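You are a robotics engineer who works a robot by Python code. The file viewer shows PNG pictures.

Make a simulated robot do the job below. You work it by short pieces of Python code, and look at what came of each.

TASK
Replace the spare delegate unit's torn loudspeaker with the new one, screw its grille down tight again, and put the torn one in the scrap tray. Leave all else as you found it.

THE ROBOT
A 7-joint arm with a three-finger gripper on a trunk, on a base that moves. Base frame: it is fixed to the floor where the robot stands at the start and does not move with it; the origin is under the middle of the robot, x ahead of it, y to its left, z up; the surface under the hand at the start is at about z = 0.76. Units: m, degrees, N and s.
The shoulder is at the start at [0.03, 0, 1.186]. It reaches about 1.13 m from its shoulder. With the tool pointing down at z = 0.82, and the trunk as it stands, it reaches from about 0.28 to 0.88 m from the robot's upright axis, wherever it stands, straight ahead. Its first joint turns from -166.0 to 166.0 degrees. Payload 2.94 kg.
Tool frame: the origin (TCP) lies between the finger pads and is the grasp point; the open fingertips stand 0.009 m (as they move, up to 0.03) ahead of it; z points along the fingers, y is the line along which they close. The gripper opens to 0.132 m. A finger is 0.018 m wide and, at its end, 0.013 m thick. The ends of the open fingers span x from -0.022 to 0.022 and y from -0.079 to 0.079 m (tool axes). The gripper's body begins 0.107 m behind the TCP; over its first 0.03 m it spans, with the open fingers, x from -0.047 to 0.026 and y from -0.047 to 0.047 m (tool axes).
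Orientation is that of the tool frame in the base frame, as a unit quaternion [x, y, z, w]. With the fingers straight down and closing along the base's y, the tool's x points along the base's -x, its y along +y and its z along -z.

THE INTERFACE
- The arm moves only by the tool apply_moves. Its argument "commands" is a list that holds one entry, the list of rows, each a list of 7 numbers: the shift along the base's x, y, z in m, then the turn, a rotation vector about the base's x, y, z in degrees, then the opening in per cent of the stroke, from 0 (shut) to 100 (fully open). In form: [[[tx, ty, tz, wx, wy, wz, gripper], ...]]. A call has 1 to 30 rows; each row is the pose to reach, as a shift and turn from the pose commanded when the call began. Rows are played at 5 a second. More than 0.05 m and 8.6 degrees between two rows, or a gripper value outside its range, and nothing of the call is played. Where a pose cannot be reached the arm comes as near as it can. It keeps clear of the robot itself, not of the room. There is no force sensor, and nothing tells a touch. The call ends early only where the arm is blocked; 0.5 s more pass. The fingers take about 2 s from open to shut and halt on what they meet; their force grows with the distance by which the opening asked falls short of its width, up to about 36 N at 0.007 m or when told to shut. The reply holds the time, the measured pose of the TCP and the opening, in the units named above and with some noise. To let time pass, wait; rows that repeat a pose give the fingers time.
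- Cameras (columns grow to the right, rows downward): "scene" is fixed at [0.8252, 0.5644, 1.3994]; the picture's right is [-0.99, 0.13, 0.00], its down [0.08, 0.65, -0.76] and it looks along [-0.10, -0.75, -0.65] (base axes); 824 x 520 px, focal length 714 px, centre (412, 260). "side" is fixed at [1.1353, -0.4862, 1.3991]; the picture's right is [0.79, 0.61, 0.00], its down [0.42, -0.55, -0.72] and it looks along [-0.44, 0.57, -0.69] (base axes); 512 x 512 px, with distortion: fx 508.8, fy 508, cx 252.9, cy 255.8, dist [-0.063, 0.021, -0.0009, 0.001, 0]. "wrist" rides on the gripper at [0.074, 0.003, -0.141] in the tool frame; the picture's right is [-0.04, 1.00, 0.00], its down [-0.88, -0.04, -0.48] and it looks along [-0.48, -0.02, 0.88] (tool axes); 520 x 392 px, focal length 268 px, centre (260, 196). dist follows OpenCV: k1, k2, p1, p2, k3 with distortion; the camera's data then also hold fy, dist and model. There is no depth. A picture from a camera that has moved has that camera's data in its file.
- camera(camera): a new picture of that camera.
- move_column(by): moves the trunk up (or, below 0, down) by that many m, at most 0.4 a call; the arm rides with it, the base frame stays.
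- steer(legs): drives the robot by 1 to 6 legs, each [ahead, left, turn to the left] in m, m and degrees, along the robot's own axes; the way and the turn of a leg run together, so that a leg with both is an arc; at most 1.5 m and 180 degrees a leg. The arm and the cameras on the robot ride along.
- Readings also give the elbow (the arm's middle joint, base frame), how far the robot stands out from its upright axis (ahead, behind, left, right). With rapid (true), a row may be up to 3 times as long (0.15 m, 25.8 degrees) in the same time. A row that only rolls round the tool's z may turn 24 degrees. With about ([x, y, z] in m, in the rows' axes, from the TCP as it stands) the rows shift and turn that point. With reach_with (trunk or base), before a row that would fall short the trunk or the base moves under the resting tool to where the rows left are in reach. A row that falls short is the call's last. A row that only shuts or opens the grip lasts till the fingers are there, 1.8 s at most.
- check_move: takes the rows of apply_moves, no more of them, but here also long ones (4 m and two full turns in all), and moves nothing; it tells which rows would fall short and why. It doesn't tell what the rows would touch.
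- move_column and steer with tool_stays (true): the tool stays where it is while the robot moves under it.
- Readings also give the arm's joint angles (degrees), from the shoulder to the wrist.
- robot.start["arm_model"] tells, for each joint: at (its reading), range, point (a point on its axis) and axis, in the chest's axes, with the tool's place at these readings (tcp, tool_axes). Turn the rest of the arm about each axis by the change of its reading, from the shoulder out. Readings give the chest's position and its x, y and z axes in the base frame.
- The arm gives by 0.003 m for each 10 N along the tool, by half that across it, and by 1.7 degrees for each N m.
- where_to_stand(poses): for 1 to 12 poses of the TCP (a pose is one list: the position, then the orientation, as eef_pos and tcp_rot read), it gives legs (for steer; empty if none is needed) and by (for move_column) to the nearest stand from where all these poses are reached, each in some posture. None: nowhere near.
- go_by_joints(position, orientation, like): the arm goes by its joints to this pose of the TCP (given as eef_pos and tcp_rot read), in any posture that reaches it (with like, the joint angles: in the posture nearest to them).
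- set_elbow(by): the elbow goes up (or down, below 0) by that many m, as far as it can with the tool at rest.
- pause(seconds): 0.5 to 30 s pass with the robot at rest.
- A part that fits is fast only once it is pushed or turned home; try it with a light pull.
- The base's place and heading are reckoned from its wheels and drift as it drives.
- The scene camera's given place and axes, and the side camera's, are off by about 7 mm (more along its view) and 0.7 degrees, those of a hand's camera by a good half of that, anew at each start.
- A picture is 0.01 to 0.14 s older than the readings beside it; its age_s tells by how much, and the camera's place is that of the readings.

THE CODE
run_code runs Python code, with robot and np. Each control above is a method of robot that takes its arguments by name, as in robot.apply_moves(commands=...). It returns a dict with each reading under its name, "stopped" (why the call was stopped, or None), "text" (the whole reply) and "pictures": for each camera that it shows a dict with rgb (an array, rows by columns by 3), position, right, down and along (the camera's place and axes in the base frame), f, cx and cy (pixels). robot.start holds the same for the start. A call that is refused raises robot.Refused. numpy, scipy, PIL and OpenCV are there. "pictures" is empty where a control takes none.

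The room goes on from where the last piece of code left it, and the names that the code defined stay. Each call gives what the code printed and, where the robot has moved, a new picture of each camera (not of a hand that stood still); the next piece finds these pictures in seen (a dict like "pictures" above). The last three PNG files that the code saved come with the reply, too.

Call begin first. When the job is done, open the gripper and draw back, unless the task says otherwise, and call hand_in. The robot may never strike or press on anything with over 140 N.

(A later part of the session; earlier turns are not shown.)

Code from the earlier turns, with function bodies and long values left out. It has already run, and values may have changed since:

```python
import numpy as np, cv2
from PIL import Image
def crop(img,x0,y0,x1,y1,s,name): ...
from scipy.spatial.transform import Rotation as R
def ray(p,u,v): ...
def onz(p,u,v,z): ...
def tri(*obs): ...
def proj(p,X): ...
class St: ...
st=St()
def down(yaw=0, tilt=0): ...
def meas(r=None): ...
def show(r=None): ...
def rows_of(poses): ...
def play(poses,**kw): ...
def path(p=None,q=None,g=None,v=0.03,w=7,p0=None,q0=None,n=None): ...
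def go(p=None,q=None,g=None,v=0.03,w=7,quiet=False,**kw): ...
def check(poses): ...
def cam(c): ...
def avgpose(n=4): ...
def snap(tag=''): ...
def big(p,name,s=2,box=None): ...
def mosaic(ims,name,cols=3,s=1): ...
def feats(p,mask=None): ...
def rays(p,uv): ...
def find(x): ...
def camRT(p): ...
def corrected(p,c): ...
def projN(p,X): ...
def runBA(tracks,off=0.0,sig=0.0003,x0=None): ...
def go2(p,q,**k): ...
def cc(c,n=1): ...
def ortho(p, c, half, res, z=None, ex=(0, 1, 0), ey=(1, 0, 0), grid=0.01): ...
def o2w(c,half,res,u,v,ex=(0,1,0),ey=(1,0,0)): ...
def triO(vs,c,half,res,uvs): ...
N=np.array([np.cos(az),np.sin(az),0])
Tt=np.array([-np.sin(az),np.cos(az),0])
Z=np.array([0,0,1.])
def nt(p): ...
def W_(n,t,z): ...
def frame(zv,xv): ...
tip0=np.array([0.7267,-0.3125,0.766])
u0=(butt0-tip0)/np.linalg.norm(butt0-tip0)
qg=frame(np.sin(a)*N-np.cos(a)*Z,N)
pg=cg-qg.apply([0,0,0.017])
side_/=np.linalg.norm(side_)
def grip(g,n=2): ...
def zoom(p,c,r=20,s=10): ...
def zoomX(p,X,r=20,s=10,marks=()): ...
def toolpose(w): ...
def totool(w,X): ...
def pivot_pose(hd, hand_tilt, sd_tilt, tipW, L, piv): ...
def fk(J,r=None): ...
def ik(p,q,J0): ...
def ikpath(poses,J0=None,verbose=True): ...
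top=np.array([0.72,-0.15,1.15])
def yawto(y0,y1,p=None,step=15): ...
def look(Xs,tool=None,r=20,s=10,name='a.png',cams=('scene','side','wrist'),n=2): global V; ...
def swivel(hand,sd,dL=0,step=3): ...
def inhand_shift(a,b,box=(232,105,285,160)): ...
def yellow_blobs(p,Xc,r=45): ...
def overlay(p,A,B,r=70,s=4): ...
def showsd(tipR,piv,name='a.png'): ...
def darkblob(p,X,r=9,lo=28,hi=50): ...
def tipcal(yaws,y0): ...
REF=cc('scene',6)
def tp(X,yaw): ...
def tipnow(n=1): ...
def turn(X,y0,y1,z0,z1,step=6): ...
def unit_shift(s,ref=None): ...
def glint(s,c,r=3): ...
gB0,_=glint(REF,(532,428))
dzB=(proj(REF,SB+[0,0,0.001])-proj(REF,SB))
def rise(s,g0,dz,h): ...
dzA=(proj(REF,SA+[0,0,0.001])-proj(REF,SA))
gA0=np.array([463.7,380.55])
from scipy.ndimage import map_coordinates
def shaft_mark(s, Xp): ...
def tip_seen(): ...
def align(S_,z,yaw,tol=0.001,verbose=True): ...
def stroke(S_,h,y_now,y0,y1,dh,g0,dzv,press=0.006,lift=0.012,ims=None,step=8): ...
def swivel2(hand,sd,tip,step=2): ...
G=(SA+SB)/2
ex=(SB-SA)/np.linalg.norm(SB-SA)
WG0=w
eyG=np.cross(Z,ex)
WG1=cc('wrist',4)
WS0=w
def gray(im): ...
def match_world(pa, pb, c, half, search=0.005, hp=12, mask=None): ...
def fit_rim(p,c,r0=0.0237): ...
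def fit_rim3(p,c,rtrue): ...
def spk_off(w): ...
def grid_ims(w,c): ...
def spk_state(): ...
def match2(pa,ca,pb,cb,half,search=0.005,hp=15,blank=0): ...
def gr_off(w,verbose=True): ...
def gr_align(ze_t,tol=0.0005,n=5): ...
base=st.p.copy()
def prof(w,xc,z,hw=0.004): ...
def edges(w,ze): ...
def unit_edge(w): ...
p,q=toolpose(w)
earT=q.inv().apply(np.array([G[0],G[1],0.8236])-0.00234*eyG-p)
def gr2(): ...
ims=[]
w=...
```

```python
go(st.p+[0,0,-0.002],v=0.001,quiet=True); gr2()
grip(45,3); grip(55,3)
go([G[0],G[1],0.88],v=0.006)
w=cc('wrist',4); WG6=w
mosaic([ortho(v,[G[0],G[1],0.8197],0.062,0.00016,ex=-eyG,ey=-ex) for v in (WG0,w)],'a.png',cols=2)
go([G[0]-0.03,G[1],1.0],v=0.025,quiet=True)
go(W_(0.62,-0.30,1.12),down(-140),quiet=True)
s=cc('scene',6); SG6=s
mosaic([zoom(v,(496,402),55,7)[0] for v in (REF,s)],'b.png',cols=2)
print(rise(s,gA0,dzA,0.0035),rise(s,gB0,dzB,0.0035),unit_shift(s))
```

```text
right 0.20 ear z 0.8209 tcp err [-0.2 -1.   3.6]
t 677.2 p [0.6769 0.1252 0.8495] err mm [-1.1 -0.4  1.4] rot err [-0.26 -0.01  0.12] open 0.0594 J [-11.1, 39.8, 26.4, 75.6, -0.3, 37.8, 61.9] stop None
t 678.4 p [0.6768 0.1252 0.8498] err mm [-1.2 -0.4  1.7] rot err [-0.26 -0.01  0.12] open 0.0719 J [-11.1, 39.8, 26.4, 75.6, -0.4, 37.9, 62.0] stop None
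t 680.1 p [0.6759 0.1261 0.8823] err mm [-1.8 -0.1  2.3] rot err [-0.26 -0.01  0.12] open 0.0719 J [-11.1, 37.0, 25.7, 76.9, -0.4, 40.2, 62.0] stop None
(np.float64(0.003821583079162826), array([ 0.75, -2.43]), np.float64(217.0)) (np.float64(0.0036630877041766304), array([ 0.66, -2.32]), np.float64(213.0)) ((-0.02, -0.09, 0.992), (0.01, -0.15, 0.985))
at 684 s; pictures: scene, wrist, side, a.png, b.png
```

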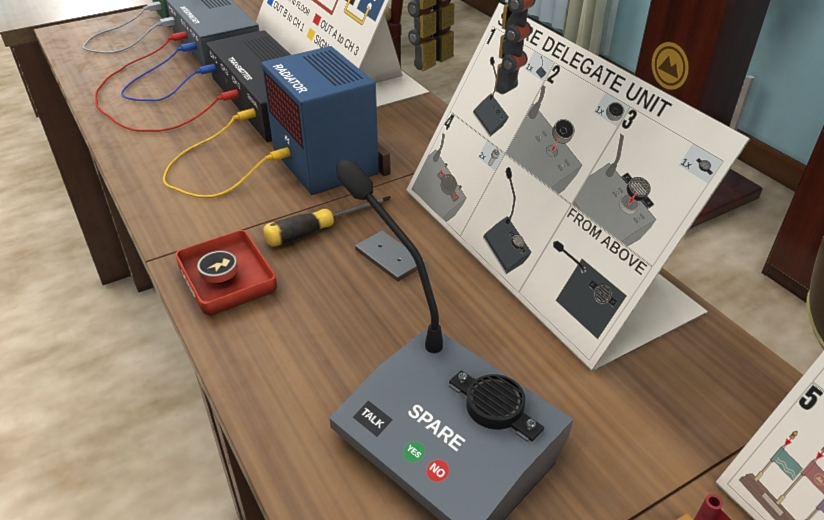

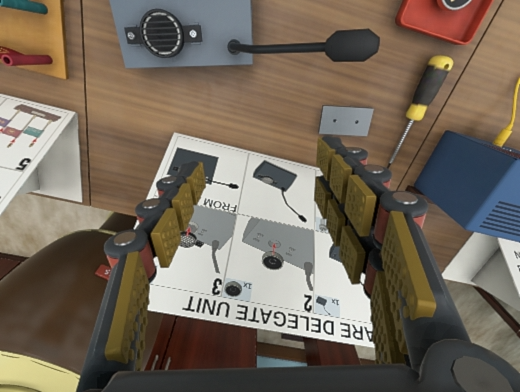

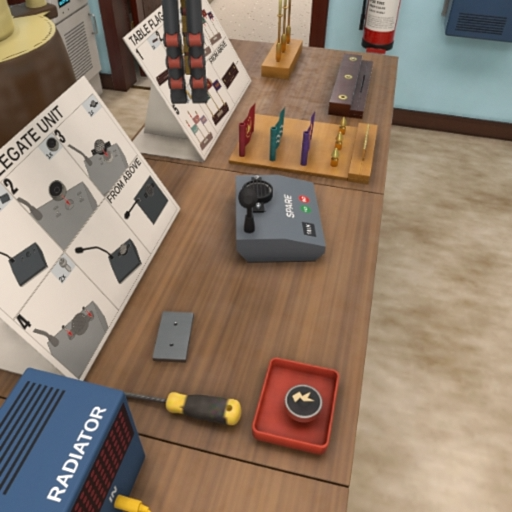

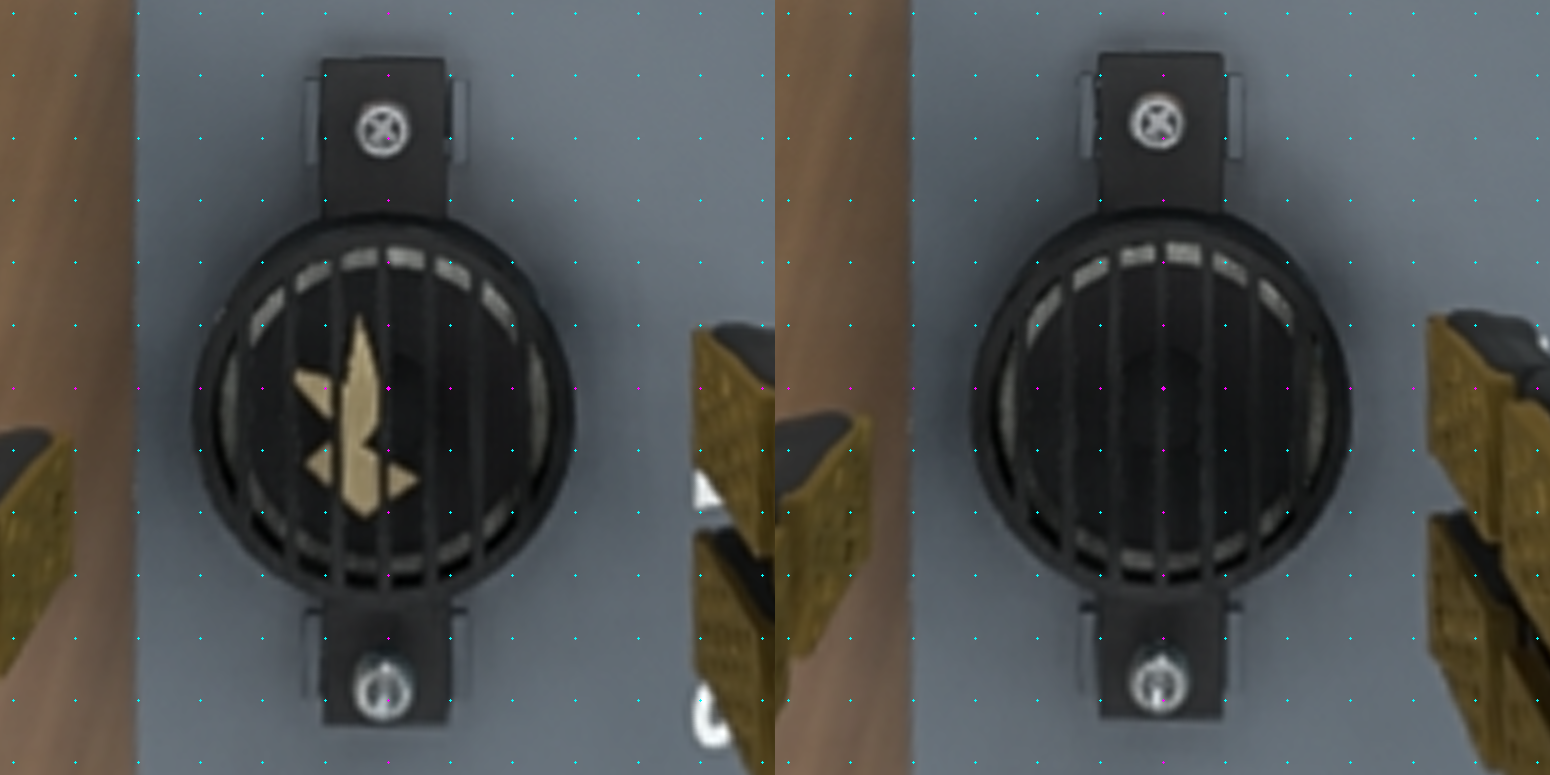

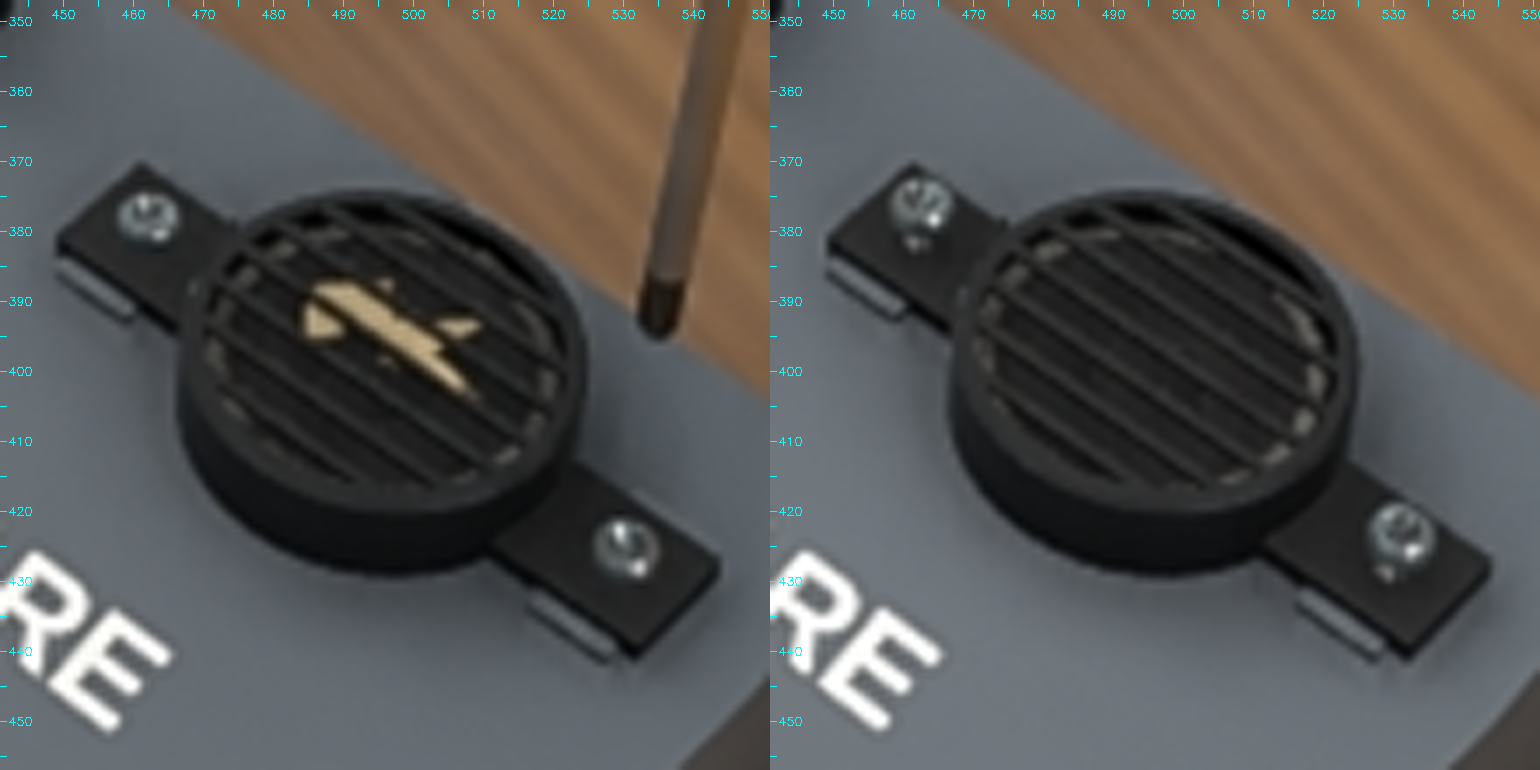

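```python
go(W_(0.63,-0.55,1.08),qg,g=45,quiet=True)
go(pg+0.004*N+qg.apply([0,0,-0.07]))
w=cc('wrist',3)
im=ortho(w,tip0+0.11*u0,0.12,0.00025,ex=u0,ey=-side_)
Image.fromarray(im[330:630]).save('a.png')
```

```text
t 689.9 p [ 0.8632 -0.2519  0.8628] err mm [-3.2  0.3  1.5] rot err [0.12 0.25 0.11] open 0.059 J [19.6, 67.6, 10.8, 39.5, 11.1, 52.8, 131.4] stop None
at 690 s; pictures: scene, wrist, side, a.png
```

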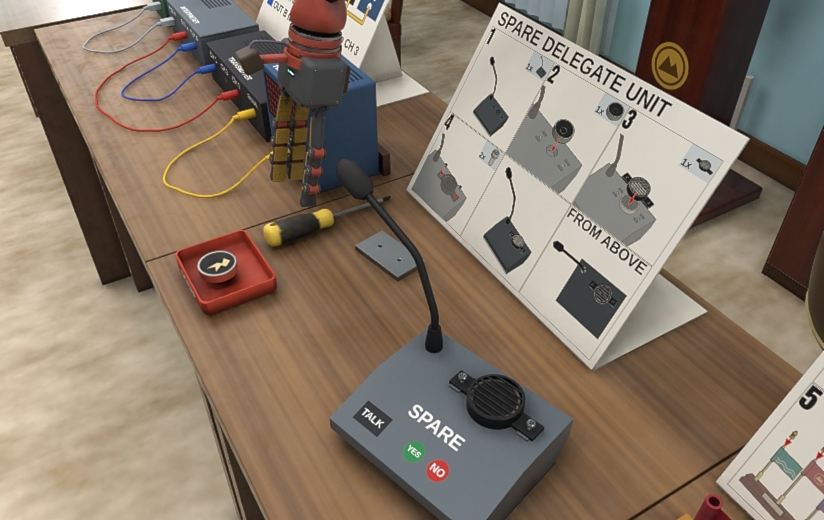

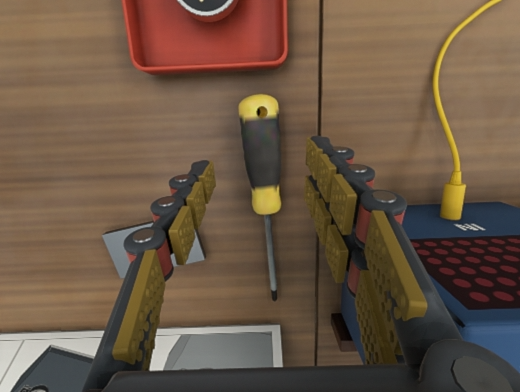

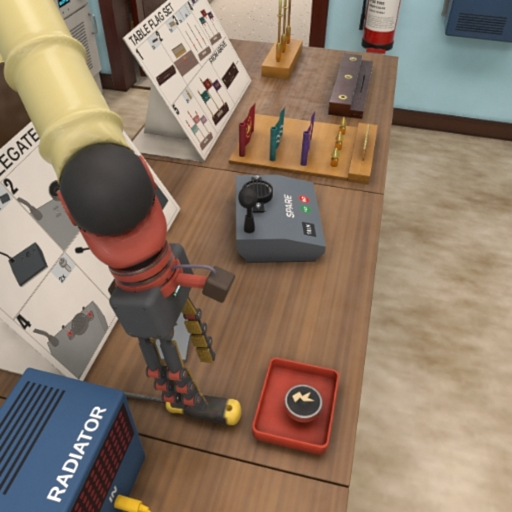

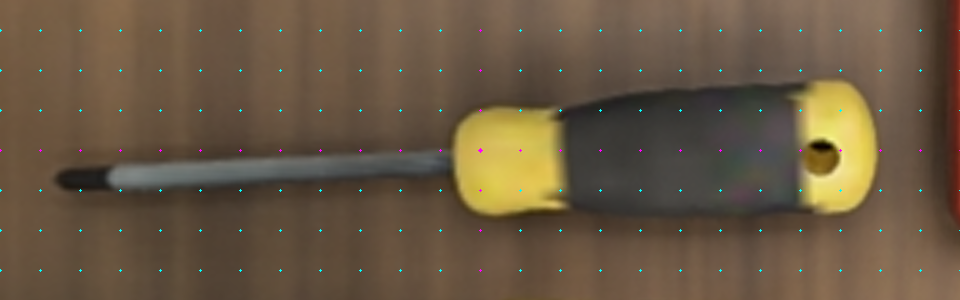

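```python
qg2=R.from_euler('z',2,degrees=True)*qg
pg2=pg+0.006*N
go(pg2+[0,0,0.0005],qg2,v=0.012)
grip(27,2); grip(21,4)
go(st.p+[0,0,0.03],v=0.01)
grip(16,4)
s=cc('scene',3); d=cc('side',3); w=cc('wrist',3)
p,q=toolpose(w); X=p+q.apply([-0.1642,0.0009,-0.0044])
mosaic([zoomX(v,X,marks=[(X,(255,0,255))]) for v in (s,d,w)],'a.png')
```

```text
t 692.3 p [ 0.881  -0.2452  0.7963] err mm [-1.7  0.1  2.7] rot err [ 0.06  0.07 -0.01] open 0.059 J [18.9, 79.6, 6.7, 30.1, 11.3, 54.4, 130.3] stop None
t 693.4 p [ 0.8818 -0.2454  0.7965] err mm [-0.9 -0.1  2.9] rot err [-0.01  0.29  0.11] open 0.0361 J [18.8, 80.0, 6.3, 29.7, 10.9, 54.8, 130.6] stop None
t 695.0 p [ 0.8813 -0.2454  0.7962] err mm [-1.4 -0.1  2.6] rot err [0.23 0.23 0.24] open 0.0337 J [18.8, 79.7, 6.6, 30.0, 11.2, 54.5, 130.3] stop None
t 696.3 p [ 0.881  -0.247   0.8248] err mm [-1.7 -1.7  1.2] rot err [0.12 0.2  0.23] open 0.0337 J [18.9, 76.4, 7.0, 32.1, 11.1, 55.2, 130.4] stop None
t 697.2 p [ 0.8808 -0.2471  0.8253] err mm [-1.9 -1.8  1.7] rot err [0.25 0.12 0.24] open 0.0337 J [19.0, 76.3, 7.1, 32.2, 11.2, 55.2, 130.3] stop None
at 697 s; pictures: scene, wrist, side, a.png
```

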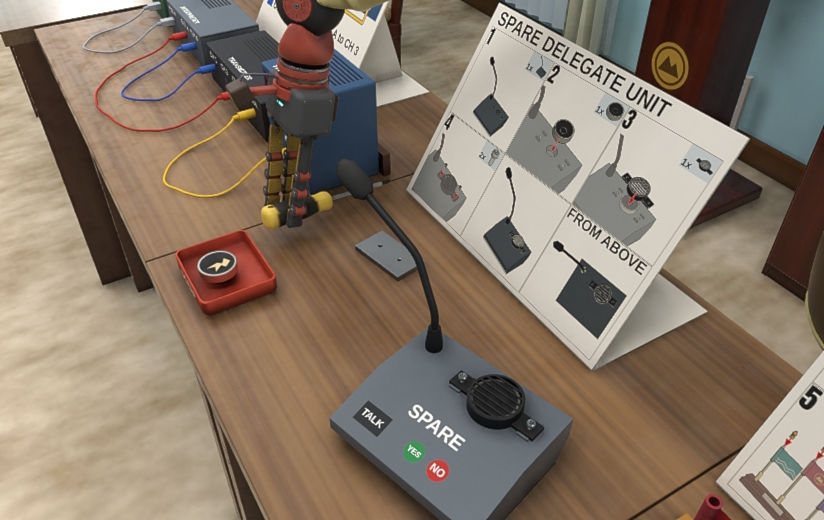

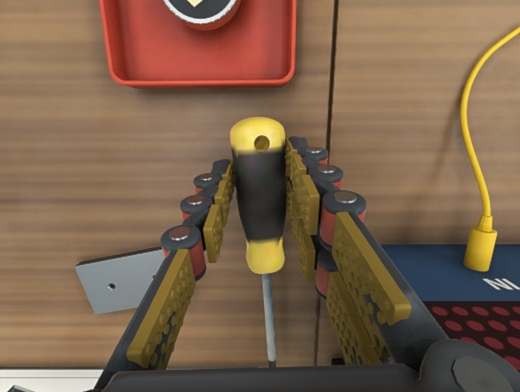

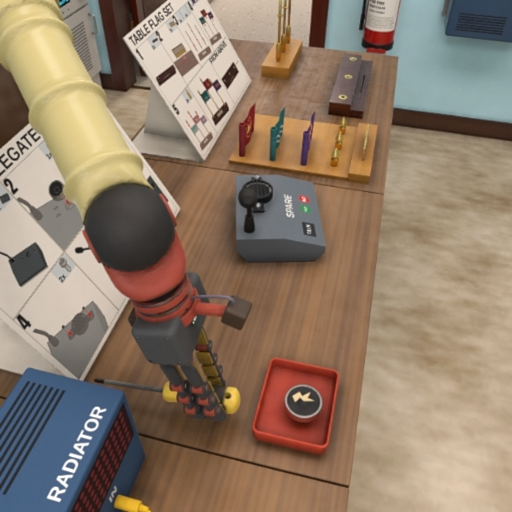

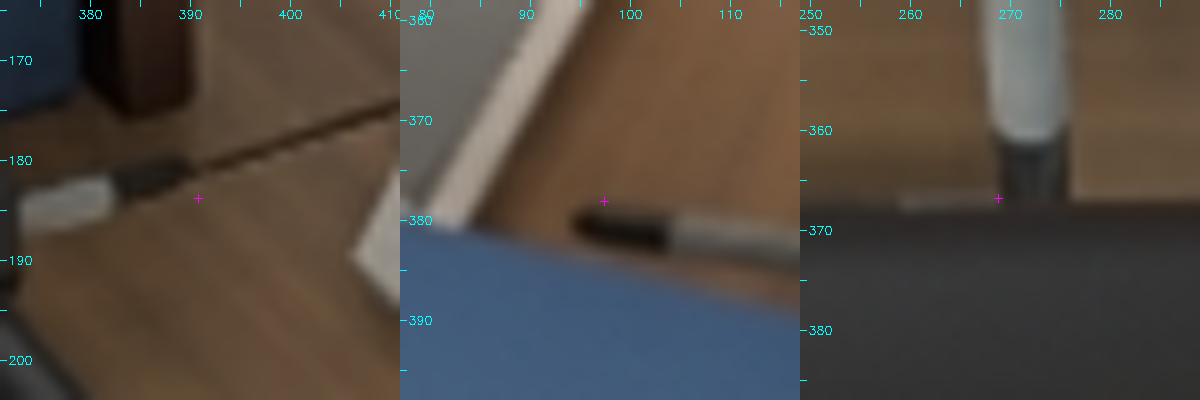

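```python
X,e_=tri((s,390.8,180.8),(d,94.2,380.2)); tipT=totool(w,X); print(e_,tipT)
b=tri((s,261,216),(d,240.5,401.5),(w,257.5,118)); buttT=totool(w,b[0]); print(b[1],buttT,np.linalg.norm(buttT-tipT))
axT=(tipT-buttT)/np.linalg.norm(tipT-buttT); pivT=tipT+axT*(-tipT[0]/axT[0]); L0=np.linalg.norm(pivT-tipT); ang0=np.degrees(np.arctan2(-axT[0],axT[2])); print(pivT,L0,ang0)
hn=0.25; hd=hn*N-np.sqrt(1-hn**2)*Tt; yw=np.degrees(np.arctan2(-hd[1],-hd[0]))
go(st.p+[0,0,0.10]-0.01*N,quiet=True)
go(W_(0.64,-0.55,1.12),quiet=True)
go(top,down(-150),quiet=True)
yawto(-150,yw)
tipW=W_(0.63,-0.565,0.7593)
pa,qa=pivot_pose(hd,ang0-35,-35,W_(0.61,-0.47,0.7593),L0,pivT)
p1,q1=pivot_pose(hd,ang0-3,-3,tipW,L0,pivT)
go(pa+[0,0,0.25],qa,w=6,quiet=True)
go(pa+[0,0,0.12],qa,quiet=True)
go(p1+[0,0,0.05],q1,v=0.015,w=4)
```

```text
[0.0004, 0.0004] [-0.1665  0.0056 -0.0064]
[0.0015, 0.0018, 0.003] [0.0384 0.0013 0.0209] 0.20671916384967892
[0.     0.0021 0.0158] 0.16797135082166392 97.59005627852332
t 708.5 p [ 0.7205 -0.1504  1.152 ] err mm [ 0.5 -0.4  2. ] rot err [-0.   -0.    0.16] open 0.0337 J [12.4, 29.9, 13.5, 66.2, 0.0, 69.9, -139.9] stop None
t 715.2 p [ 0.7952 -0.2699  0.9783] err mm [-2.4 -1.4  2.5] rot err [-0.11  0.12 -0.08] open 0.0333 J [5.4, 39.6, 58.9, 51.4, -130.5, 74.5, -22.3] stop None
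at 715 s; pictures: scene, wrist, side
```

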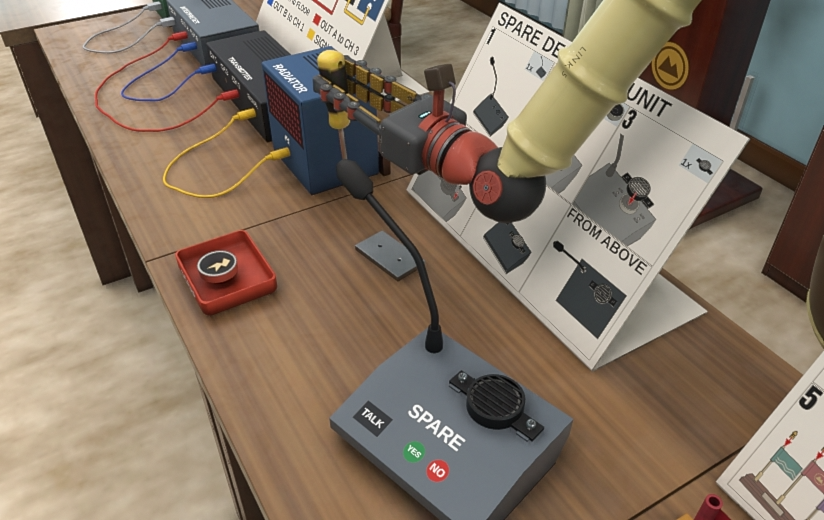

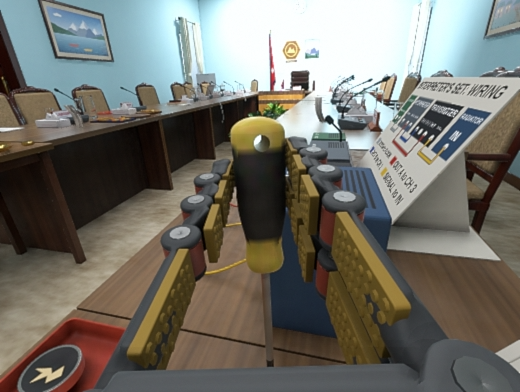

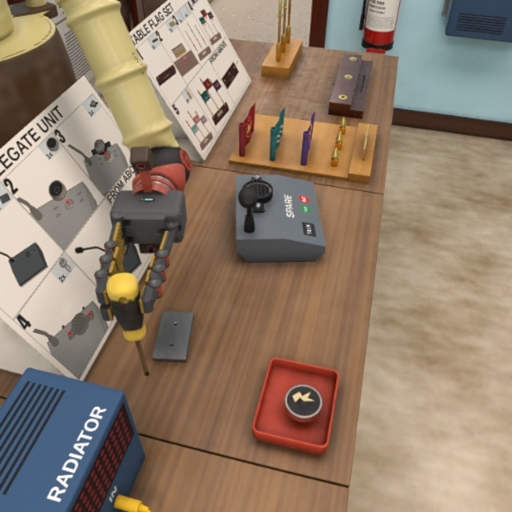

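```python
pivT=np.array([0,0.0005,0.017])
p1,q1=pivot_pose(hd,ang0-3,-3,tipW,L0,pivT)
go(p1+[0,0,0.005],q1,v=0.012,quiet=True)
go(p1+[0,0,-0.003],q1,v=0.003)
grip(22.3,3)
go(p1+[0,0,-0.0063],q1,v=0.002)
pv=dict(hand=ang0-3,sd=-3,L=L0,piv=pivT.copy(),tip=tipW+[0,0,-0.0063])
swivel(pv['hand']-6,4,-0.001,step=1.5)
swivel(70,5,-0.001,step=2)
look([tipW],None,name=None)
def findtip(X):
    a=darkblob(V['scene'],X+[0,0,0.006],12,35,60); b=darkblob(V['side'],X+[0,0,0.006],10,35,60)
    Y,e=tri((V['scene'],*a),(V['side'],*b)); print('tip',Y-[0,0,0.006],e); return np.array([Y[0],Y[1],0.7593])
tipR=findtip(tipW); showsd(tipR,pivT)
```

```text
t 717.2 p [ 0.7945 -0.2693  0.9278] err mm [-1.1 -0.8  5.1] rot err [-0.    0.16  0.03] open 0.0333 J [5.4, 46.9, 57.8, 47.3, -131.0, 75.7, -20.7] stop None
t 718.0 p [ 0.7949 -0.2692  0.9278] err mm [-0.7 -0.7  5.1] rot err [-0.04  0.27 -0.08] open 0.0334 J [5.4, 47.0, 57.7, 47.3, -131.0, 75.7, -20.9] stop None
t 718.6 p [ 0.7949 -0.2694  0.9261] err mm [-0.7 -0.9  6.7] rot err [-0.5   0.22 -0.35] open 0.0334 J [5.4, 47.6, 57.4, 46.9, -131.0, 75.9, -21.2] stop None
t 720.1 p [ 0.7837 -0.2512  0.928 ] err mm [0.5 1.1 8. ] rot err [-1.16 -0.57  0.26] open 0.0322 J [3.9, 42.4, 58.8, 51.5, -128.2, 72.2, -21.1] stop None
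t 722.6 p [ 0.782  -0.251   0.9315] err mm [-0.1 -0.2  7.3] rot err [-0.91 -0.02 -0.01] open 0.0317 J [4.6, 32.9, 55.2, 60.4, -117.4, 52.6, -29.8] stop None
tip [ 0.7969 -0.276   0.7612] [0.0001, 0.0001]
L 0.1672717367452239 offset deg 66.49891133668649 y 0.0025482819695167172
at 723 s; pictures: scene, wrist, side, a.png
```

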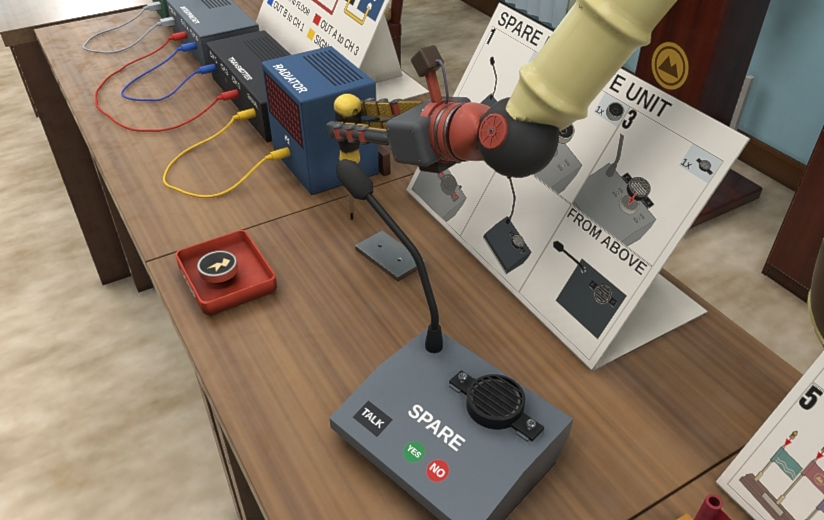

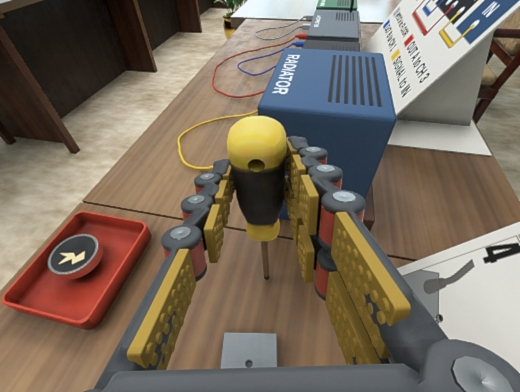

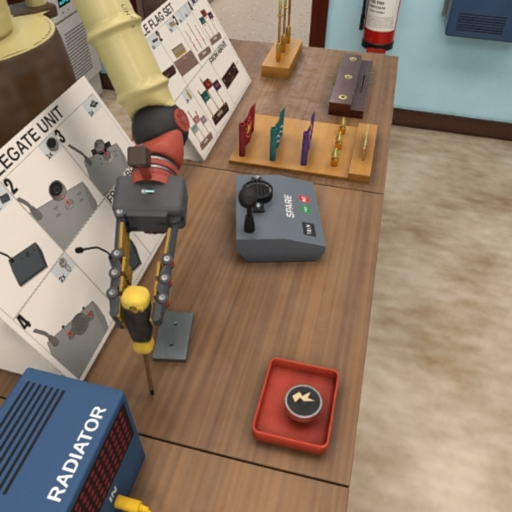

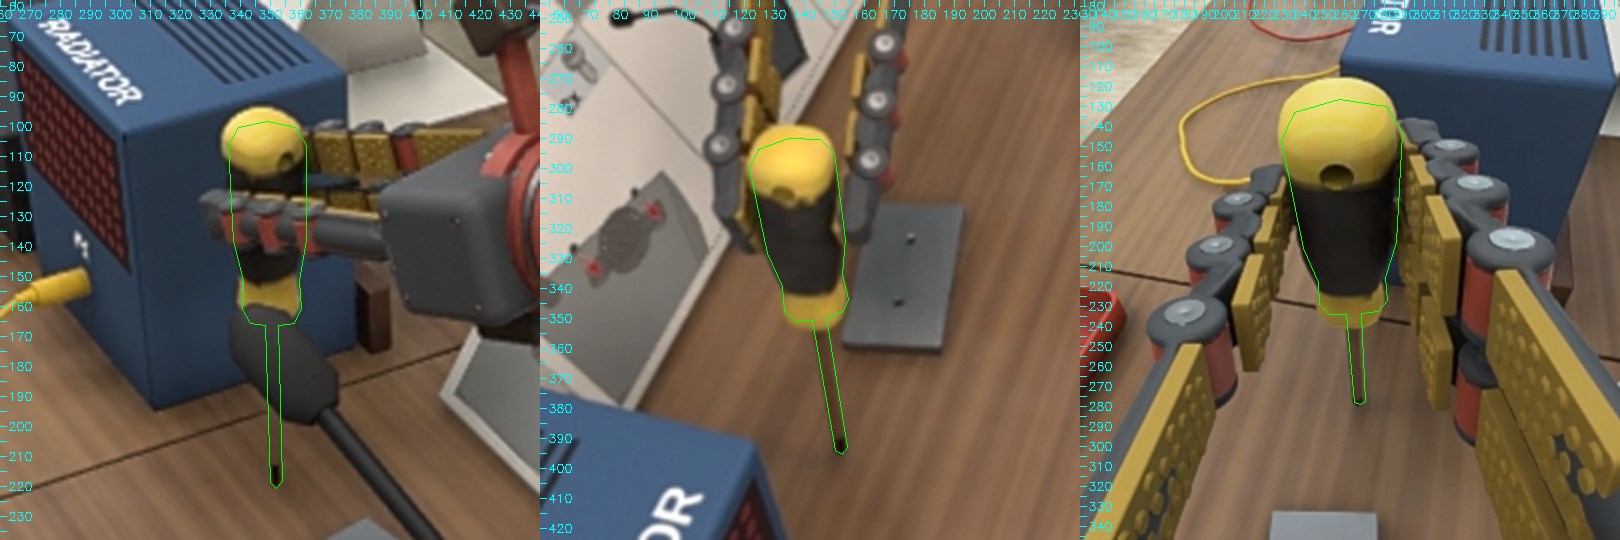

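```python
# keep the commanded pose, but re-centre the plan on the real tip and the real pivot
pv['piv']=np.array([0,0.0003,0.020]); 
c=st.p+st.R.apply(pv['piv']); b=np.radians(pv['sd']); pv['tip']=c+pv['L']*(np.sin(b)*hd-np.cos(b)*Z); print(pv['tip'],tipR)
def swivel3(hand,sd,dL,tip,step=2):
    n=max(1,int(np.ceil(max(abs(hand-pv['hand']),abs(sd-pv['sd']))/step)))
    ps=[(*pivot_pose(hd,pv['hand']+(hand-pv['hand'])*k/n,pv['sd']+(sd-pv['sd'])*k/n,pv['tip']+(tip-pv['tip'])*k/n,pv['L']+dL*k/n,pv['piv']),st.g) for k in range(1,n+1)]
    play(ps); pv.update(hand=hand,sd=sd,tip=np.array(tip),L=pv['L']+dL); show()
swivel3(40,5,-0.002,np.array([tipR[0],tipR[1],pv['tip'][2]]))
swivel3(20,5,-0.002,pv['tip'])
look([tipW],None,name=None); tipR=findtip(tipW); showsd(tipR,pv['piv'])
```

```text
[ 0.8021 -0.2774  0.752 ] [ 0.7969 -0.276   0.7593]
t 725.9 p [ 0.7814 -0.2532  0.9376] err mm [0.8 1.  7. ] rot err [-0.37 -0.12 -0.01] open 0.0318 J [10.2, 35.5, 30.8, 73.3, -73.9, 27.2, -73.2] stop None
t 728.3 p [ 0.7853 -0.2598  0.9384] err mm [ 0.9 -0.6  6.3] rot err [-0.07 -0.15 -0.08] open 0.0318 J [15.0, 47.4, 10.8, 72.4, -21.6, 34.7, -126.0] stop None
tip [ 0.7965 -0.2756  0.7612] [0.0001, 0.0001]
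L 0.16202277402683052 offset deg 16.407209521606816 y 0.00020980481421493466
at 728 s; pictures: scene, wrist, side, a.png
```

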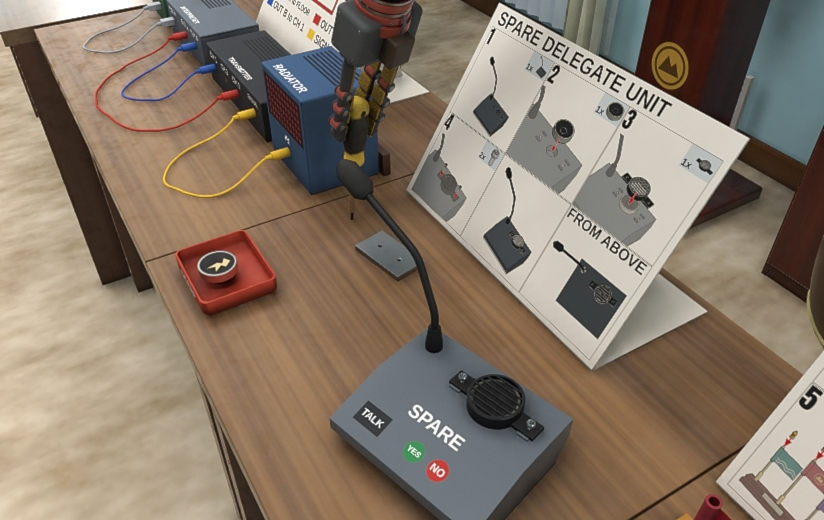

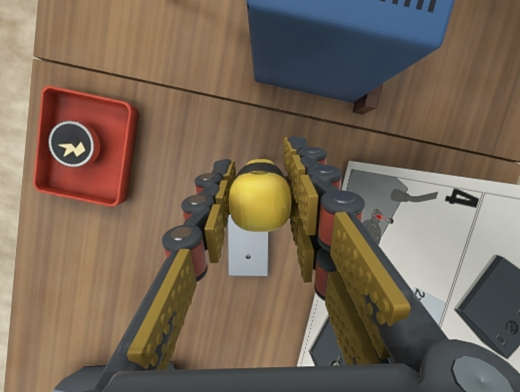

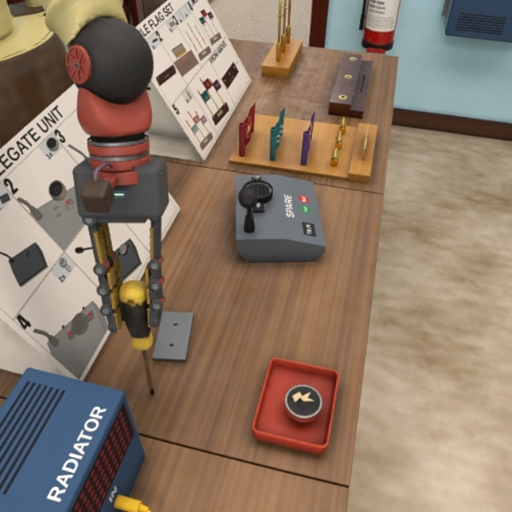

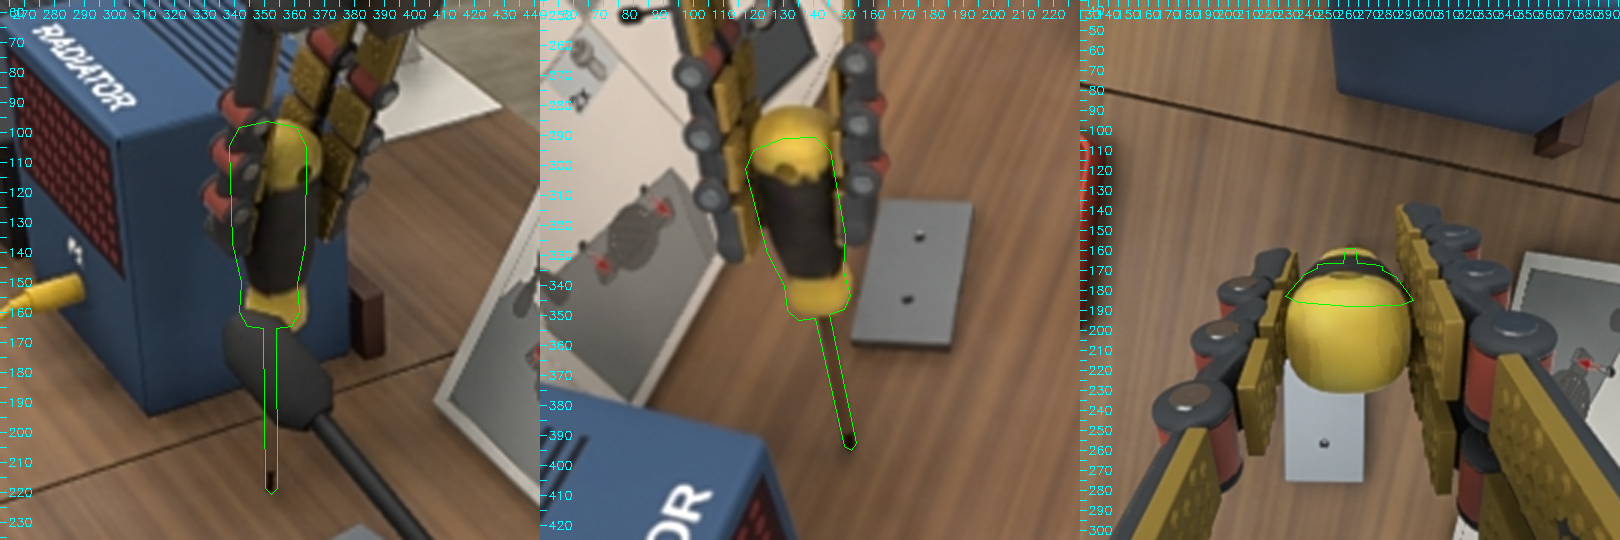

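```python
w=V['wrist']; p,q=toolpose(w)
# axis through the tip and the centre of the butt cap
def cap_center(w,tipR,uv,sdist=0.192):
    o,dd=ray(w,*uv); tt=np.linspace(0.08,0.2,2401); Y=o+tt[:,None]*dd; L=np.linalg.norm(Y-tipR,axis=1); return Y[np.abs(L-sdist).argmin()]
cap=cap_center(w,tipR,(260,202.5)); print('cap in tool',totool(w,cap),'tip in tool',totool(w,tipR))
axW=(tipR-cap)/np.linalg.norm(tipR-cap); print('axis tilt',np.degrees(np.arcsin(axW@hd)))
for k in range(2):
    go(st.p+0.010*axW,v=0.002)
look([tipW],None,name=None); tipR=findtip(tipW); big(V['wrist'],'b.png',4,(160,100,360,280))
Image.fromarray(zoom(V['scene'],(355,150),75,5)[0]).save('a.png'); print(totool(V['wrist'],tipR))
```

```text
cap in tool [-0.0015 -0.0004 -0.0114] tip in tool [-0.0458  0.0005  0.1754]
axis tilt 6.835744849254014
t 730.0 p [ 0.7869 -0.2601  0.9327] err mm [ 1.8  0.  10.5] rot err [-0.17 -0.35 -0.06] open 0.0314 J [15.1, 48.2, 10.9, 71.9, -21.7, 34.1, -125.9] stop None
t 731.5 p [ 0.7877 -0.2606  0.9224] err mm [ 1.9  0.5 10.1] rot err [-0.12 -0.25 -0.07] open 0.0314 J [15.1, 49.0, 11.2, 71.4, -22.0, 33.6, -125.5] stop None
tip [ 0.7967 -0.2757  0.7613] [0.0, 0.0]
[-0.0411  0.0011  0.1593]
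at 732 s; pictures: scene, wrist, side, b.png, a.png
```

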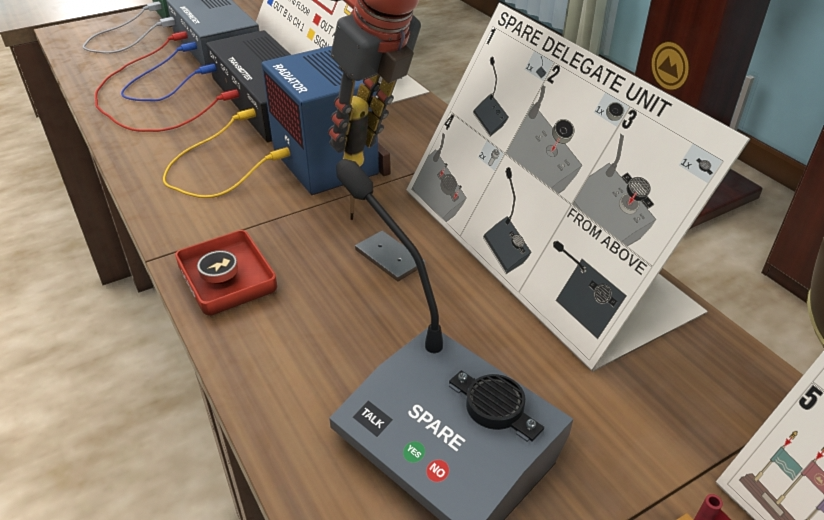

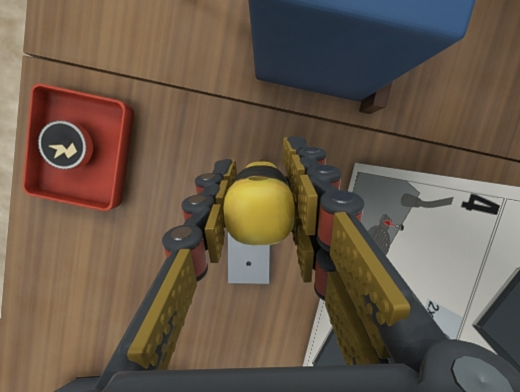

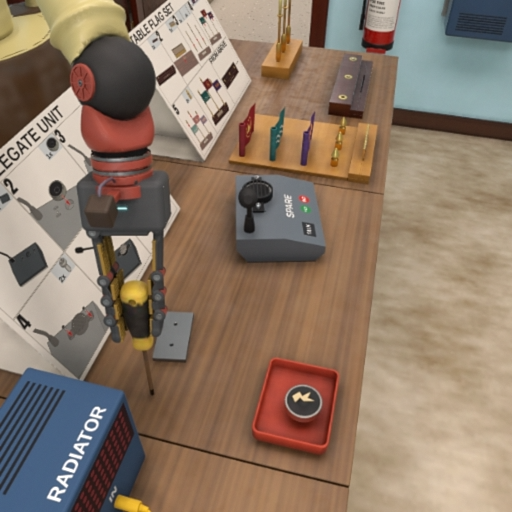

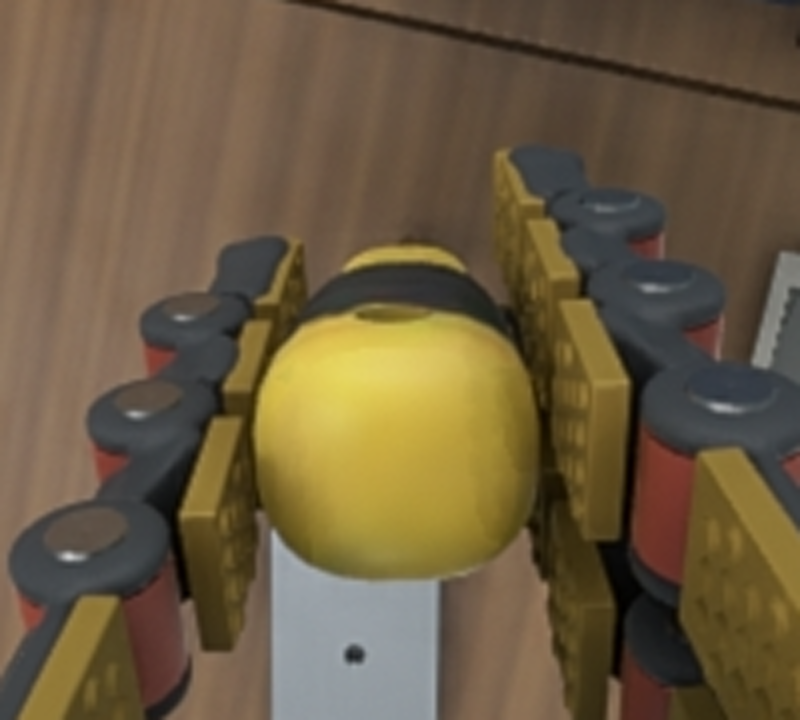

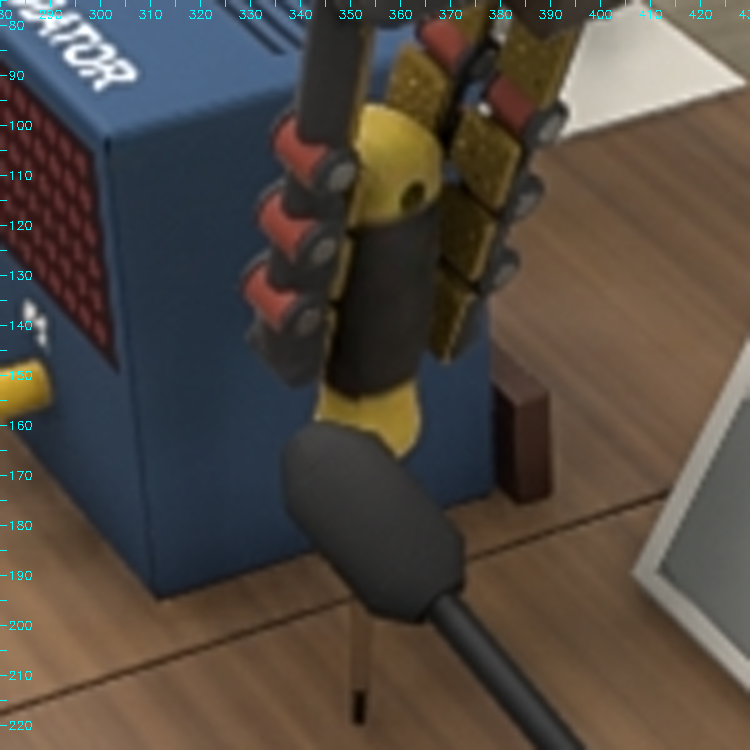

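```python
def inhand(uv):
    w=V['wrist']; cap=cap_center(w,tipR,uv); a=totool(w,tipR); b=totool(w,cap); ax=(a-b)/np.linalg.norm(a-b)
    sh=a-0.150*ax; print('tip',a,'shoulder',sh,'offset deg',np.degrees(np.arctan2(-ax[0],ax[2])),'y deg',np.degrees(np.arcsin(ax[1])))
    return a,ax,sh,(tipR-cap)/np.linalg.norm(tipR-cap)
a_,ax_,sh_,axW=inhand((259.3,210.5))
def replan(sh,axW):
    pv['piv']=sh.copy(); pv['L']=0.150; pv['sd']=np.degrees(np.arcsin(axW@hd)); b=np.radians(pv['sd'])
    pv['tip']=st.p+st.R.apply(sh)+pv['L']*(np.sin(b)*hd-np.cos(b)*Z); print(pv['tip'],tipR)
replan(sh_,axW)
swivel3(30,0,0,np.array([tipR[0],tipR[1],0.7593-0.0065]),step=1.5)
look([tipW],None,name=None); tipR=findtip(tipW); big(V['wrist'],'b.png',4,(160,100,360,280))
```

```text
tip [-0.0411  0.0011  0.1593] shoulder [-0.0064 -0.0003  0.0134] offset deg 13.368020098210012 y deg 0.523446576676697
[ 0.7962 -0.2743  0.7486] [ 0.7967 -0.2757  0.7593]
t 733.4 p [ 0.7959 -0.2745  0.9233] err mm [0.1 0.5 5.7] rot err [0.53 0.15 0.13] open 0.0309 J [14.0, 45.8, 16.2, 73.0, -42.1, 26.8, -106.4] stop None
tip [ 0.7971 -0.2763  0.7615] [0.0001, 0.0001]
at 733 s; pictures: scene, wrist, side, b.png
```

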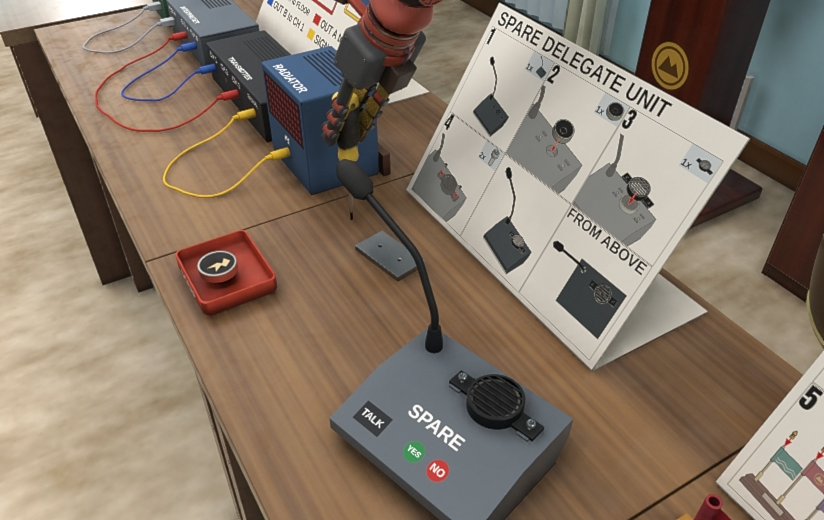

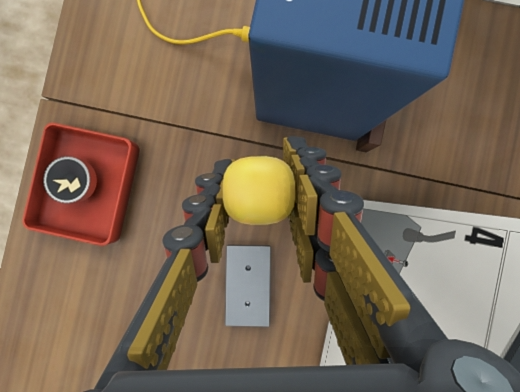

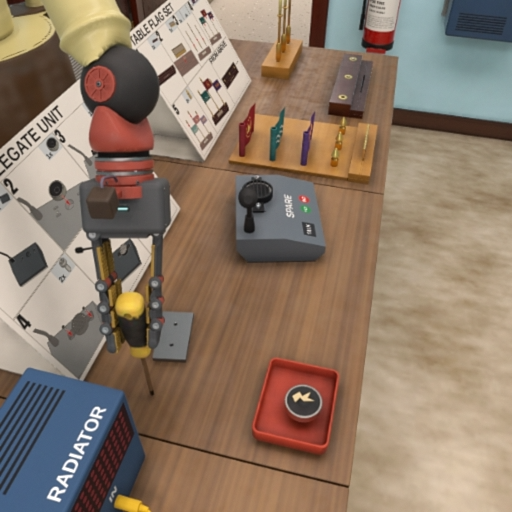

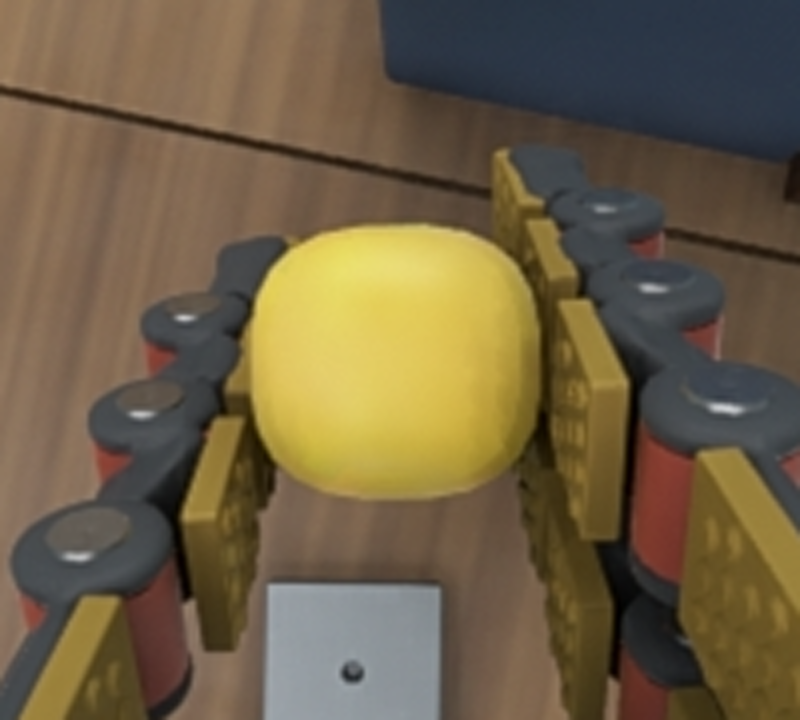

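```python
a_,ax_,sh_,axW=inhand((259,190.3)); print(np.degrees(np.arcsin(axW@hd)))
for z in (0.02,0.01,0,-0.01,-0.02): print(z,(a_+ax_*(z-a_[2])/ax_[2]).round(4),'s',round(-(z-a_[2])/ax_[2],4))
```

```text
tip [-0.0802  0.0001  0.1425] shoulder [-0.0075 -0.0003  0.0113] offset deg 28.987890207685684 y deg 0.14311808500124149
0.587960206874538
0.02 [-0.0123 -0.0003  0.02  ] s 0.14
0.01 [-0.0067 -0.0003  0.01  ] s 0.1515
0 [-0.0012 -0.0003  0.    ] s 0.1629
-0.01 [ 0.0043 -0.0004 -0.01  ] s 0.1743
-0.02 [ 0.0099 -0.0004 -0.02  ] s 0.1858
at 733 s; pictures: none, as the robot has not moved
```

```python
go(st.p+0.011*axW,v=0.002)
look([tipW],None,name=None); tipR=findtip(tipW); a_=totool(V['wrist'],tipR); print(a_)
ctr=a_-0.156*ax_; print('centre',ctr)
pv['piv']=ctr.copy(); pv['L']=0.156; pv['sd']=np.degrees(np.arcsin(axW@hd)); b=np.radians(pv['sd'])
pv['tip']=st.p+st.R.apply(ctr)+pv['L']*(np.sin(b)*hd-np.cos(b)*Z); print(pv['tip'])
swivel3(15,5,0,np.array([tipR[0],tipR[1],0.7593-0.0068]),step=1.5)
look([tipW],None,name=None); tipR=findtip(tipW); big(V['wrist'],'b.png',4,(160,100,360,280))
```

```text
t 735.1 p [ 0.7984 -0.273   0.9193] err mm [ 2.6  2.1 12.7] rot err [-0.08 -0.45  0.32] open 0.0315 J [13.8, 46.2, 16.8, 72.3, -44.2, 26.5, -104.4] stop None
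tip [ 0.7971 -0.2763  0.7615] [0.0001, 0.0001]
[-0.0811  0.0016  0.1382]
centre [-0.0055  0.0012  0.0018]
[ 0.7935 -0.274   0.7463]
t 737.4 p [ 0.7941 -0.2683  0.9145] err mm [1.3 0.4 3.5] rot err [ 0.18 -0.09  0.08] open 0.0302 J [16.6, 53.3, 8.3, 66.7, -13.4, 39.9, -134.5] stop None
tip [ 0.797  -0.276   0.7613] [0.0, 0.0]
at 737 s; pictures: scene, wrist, side, b.png
```

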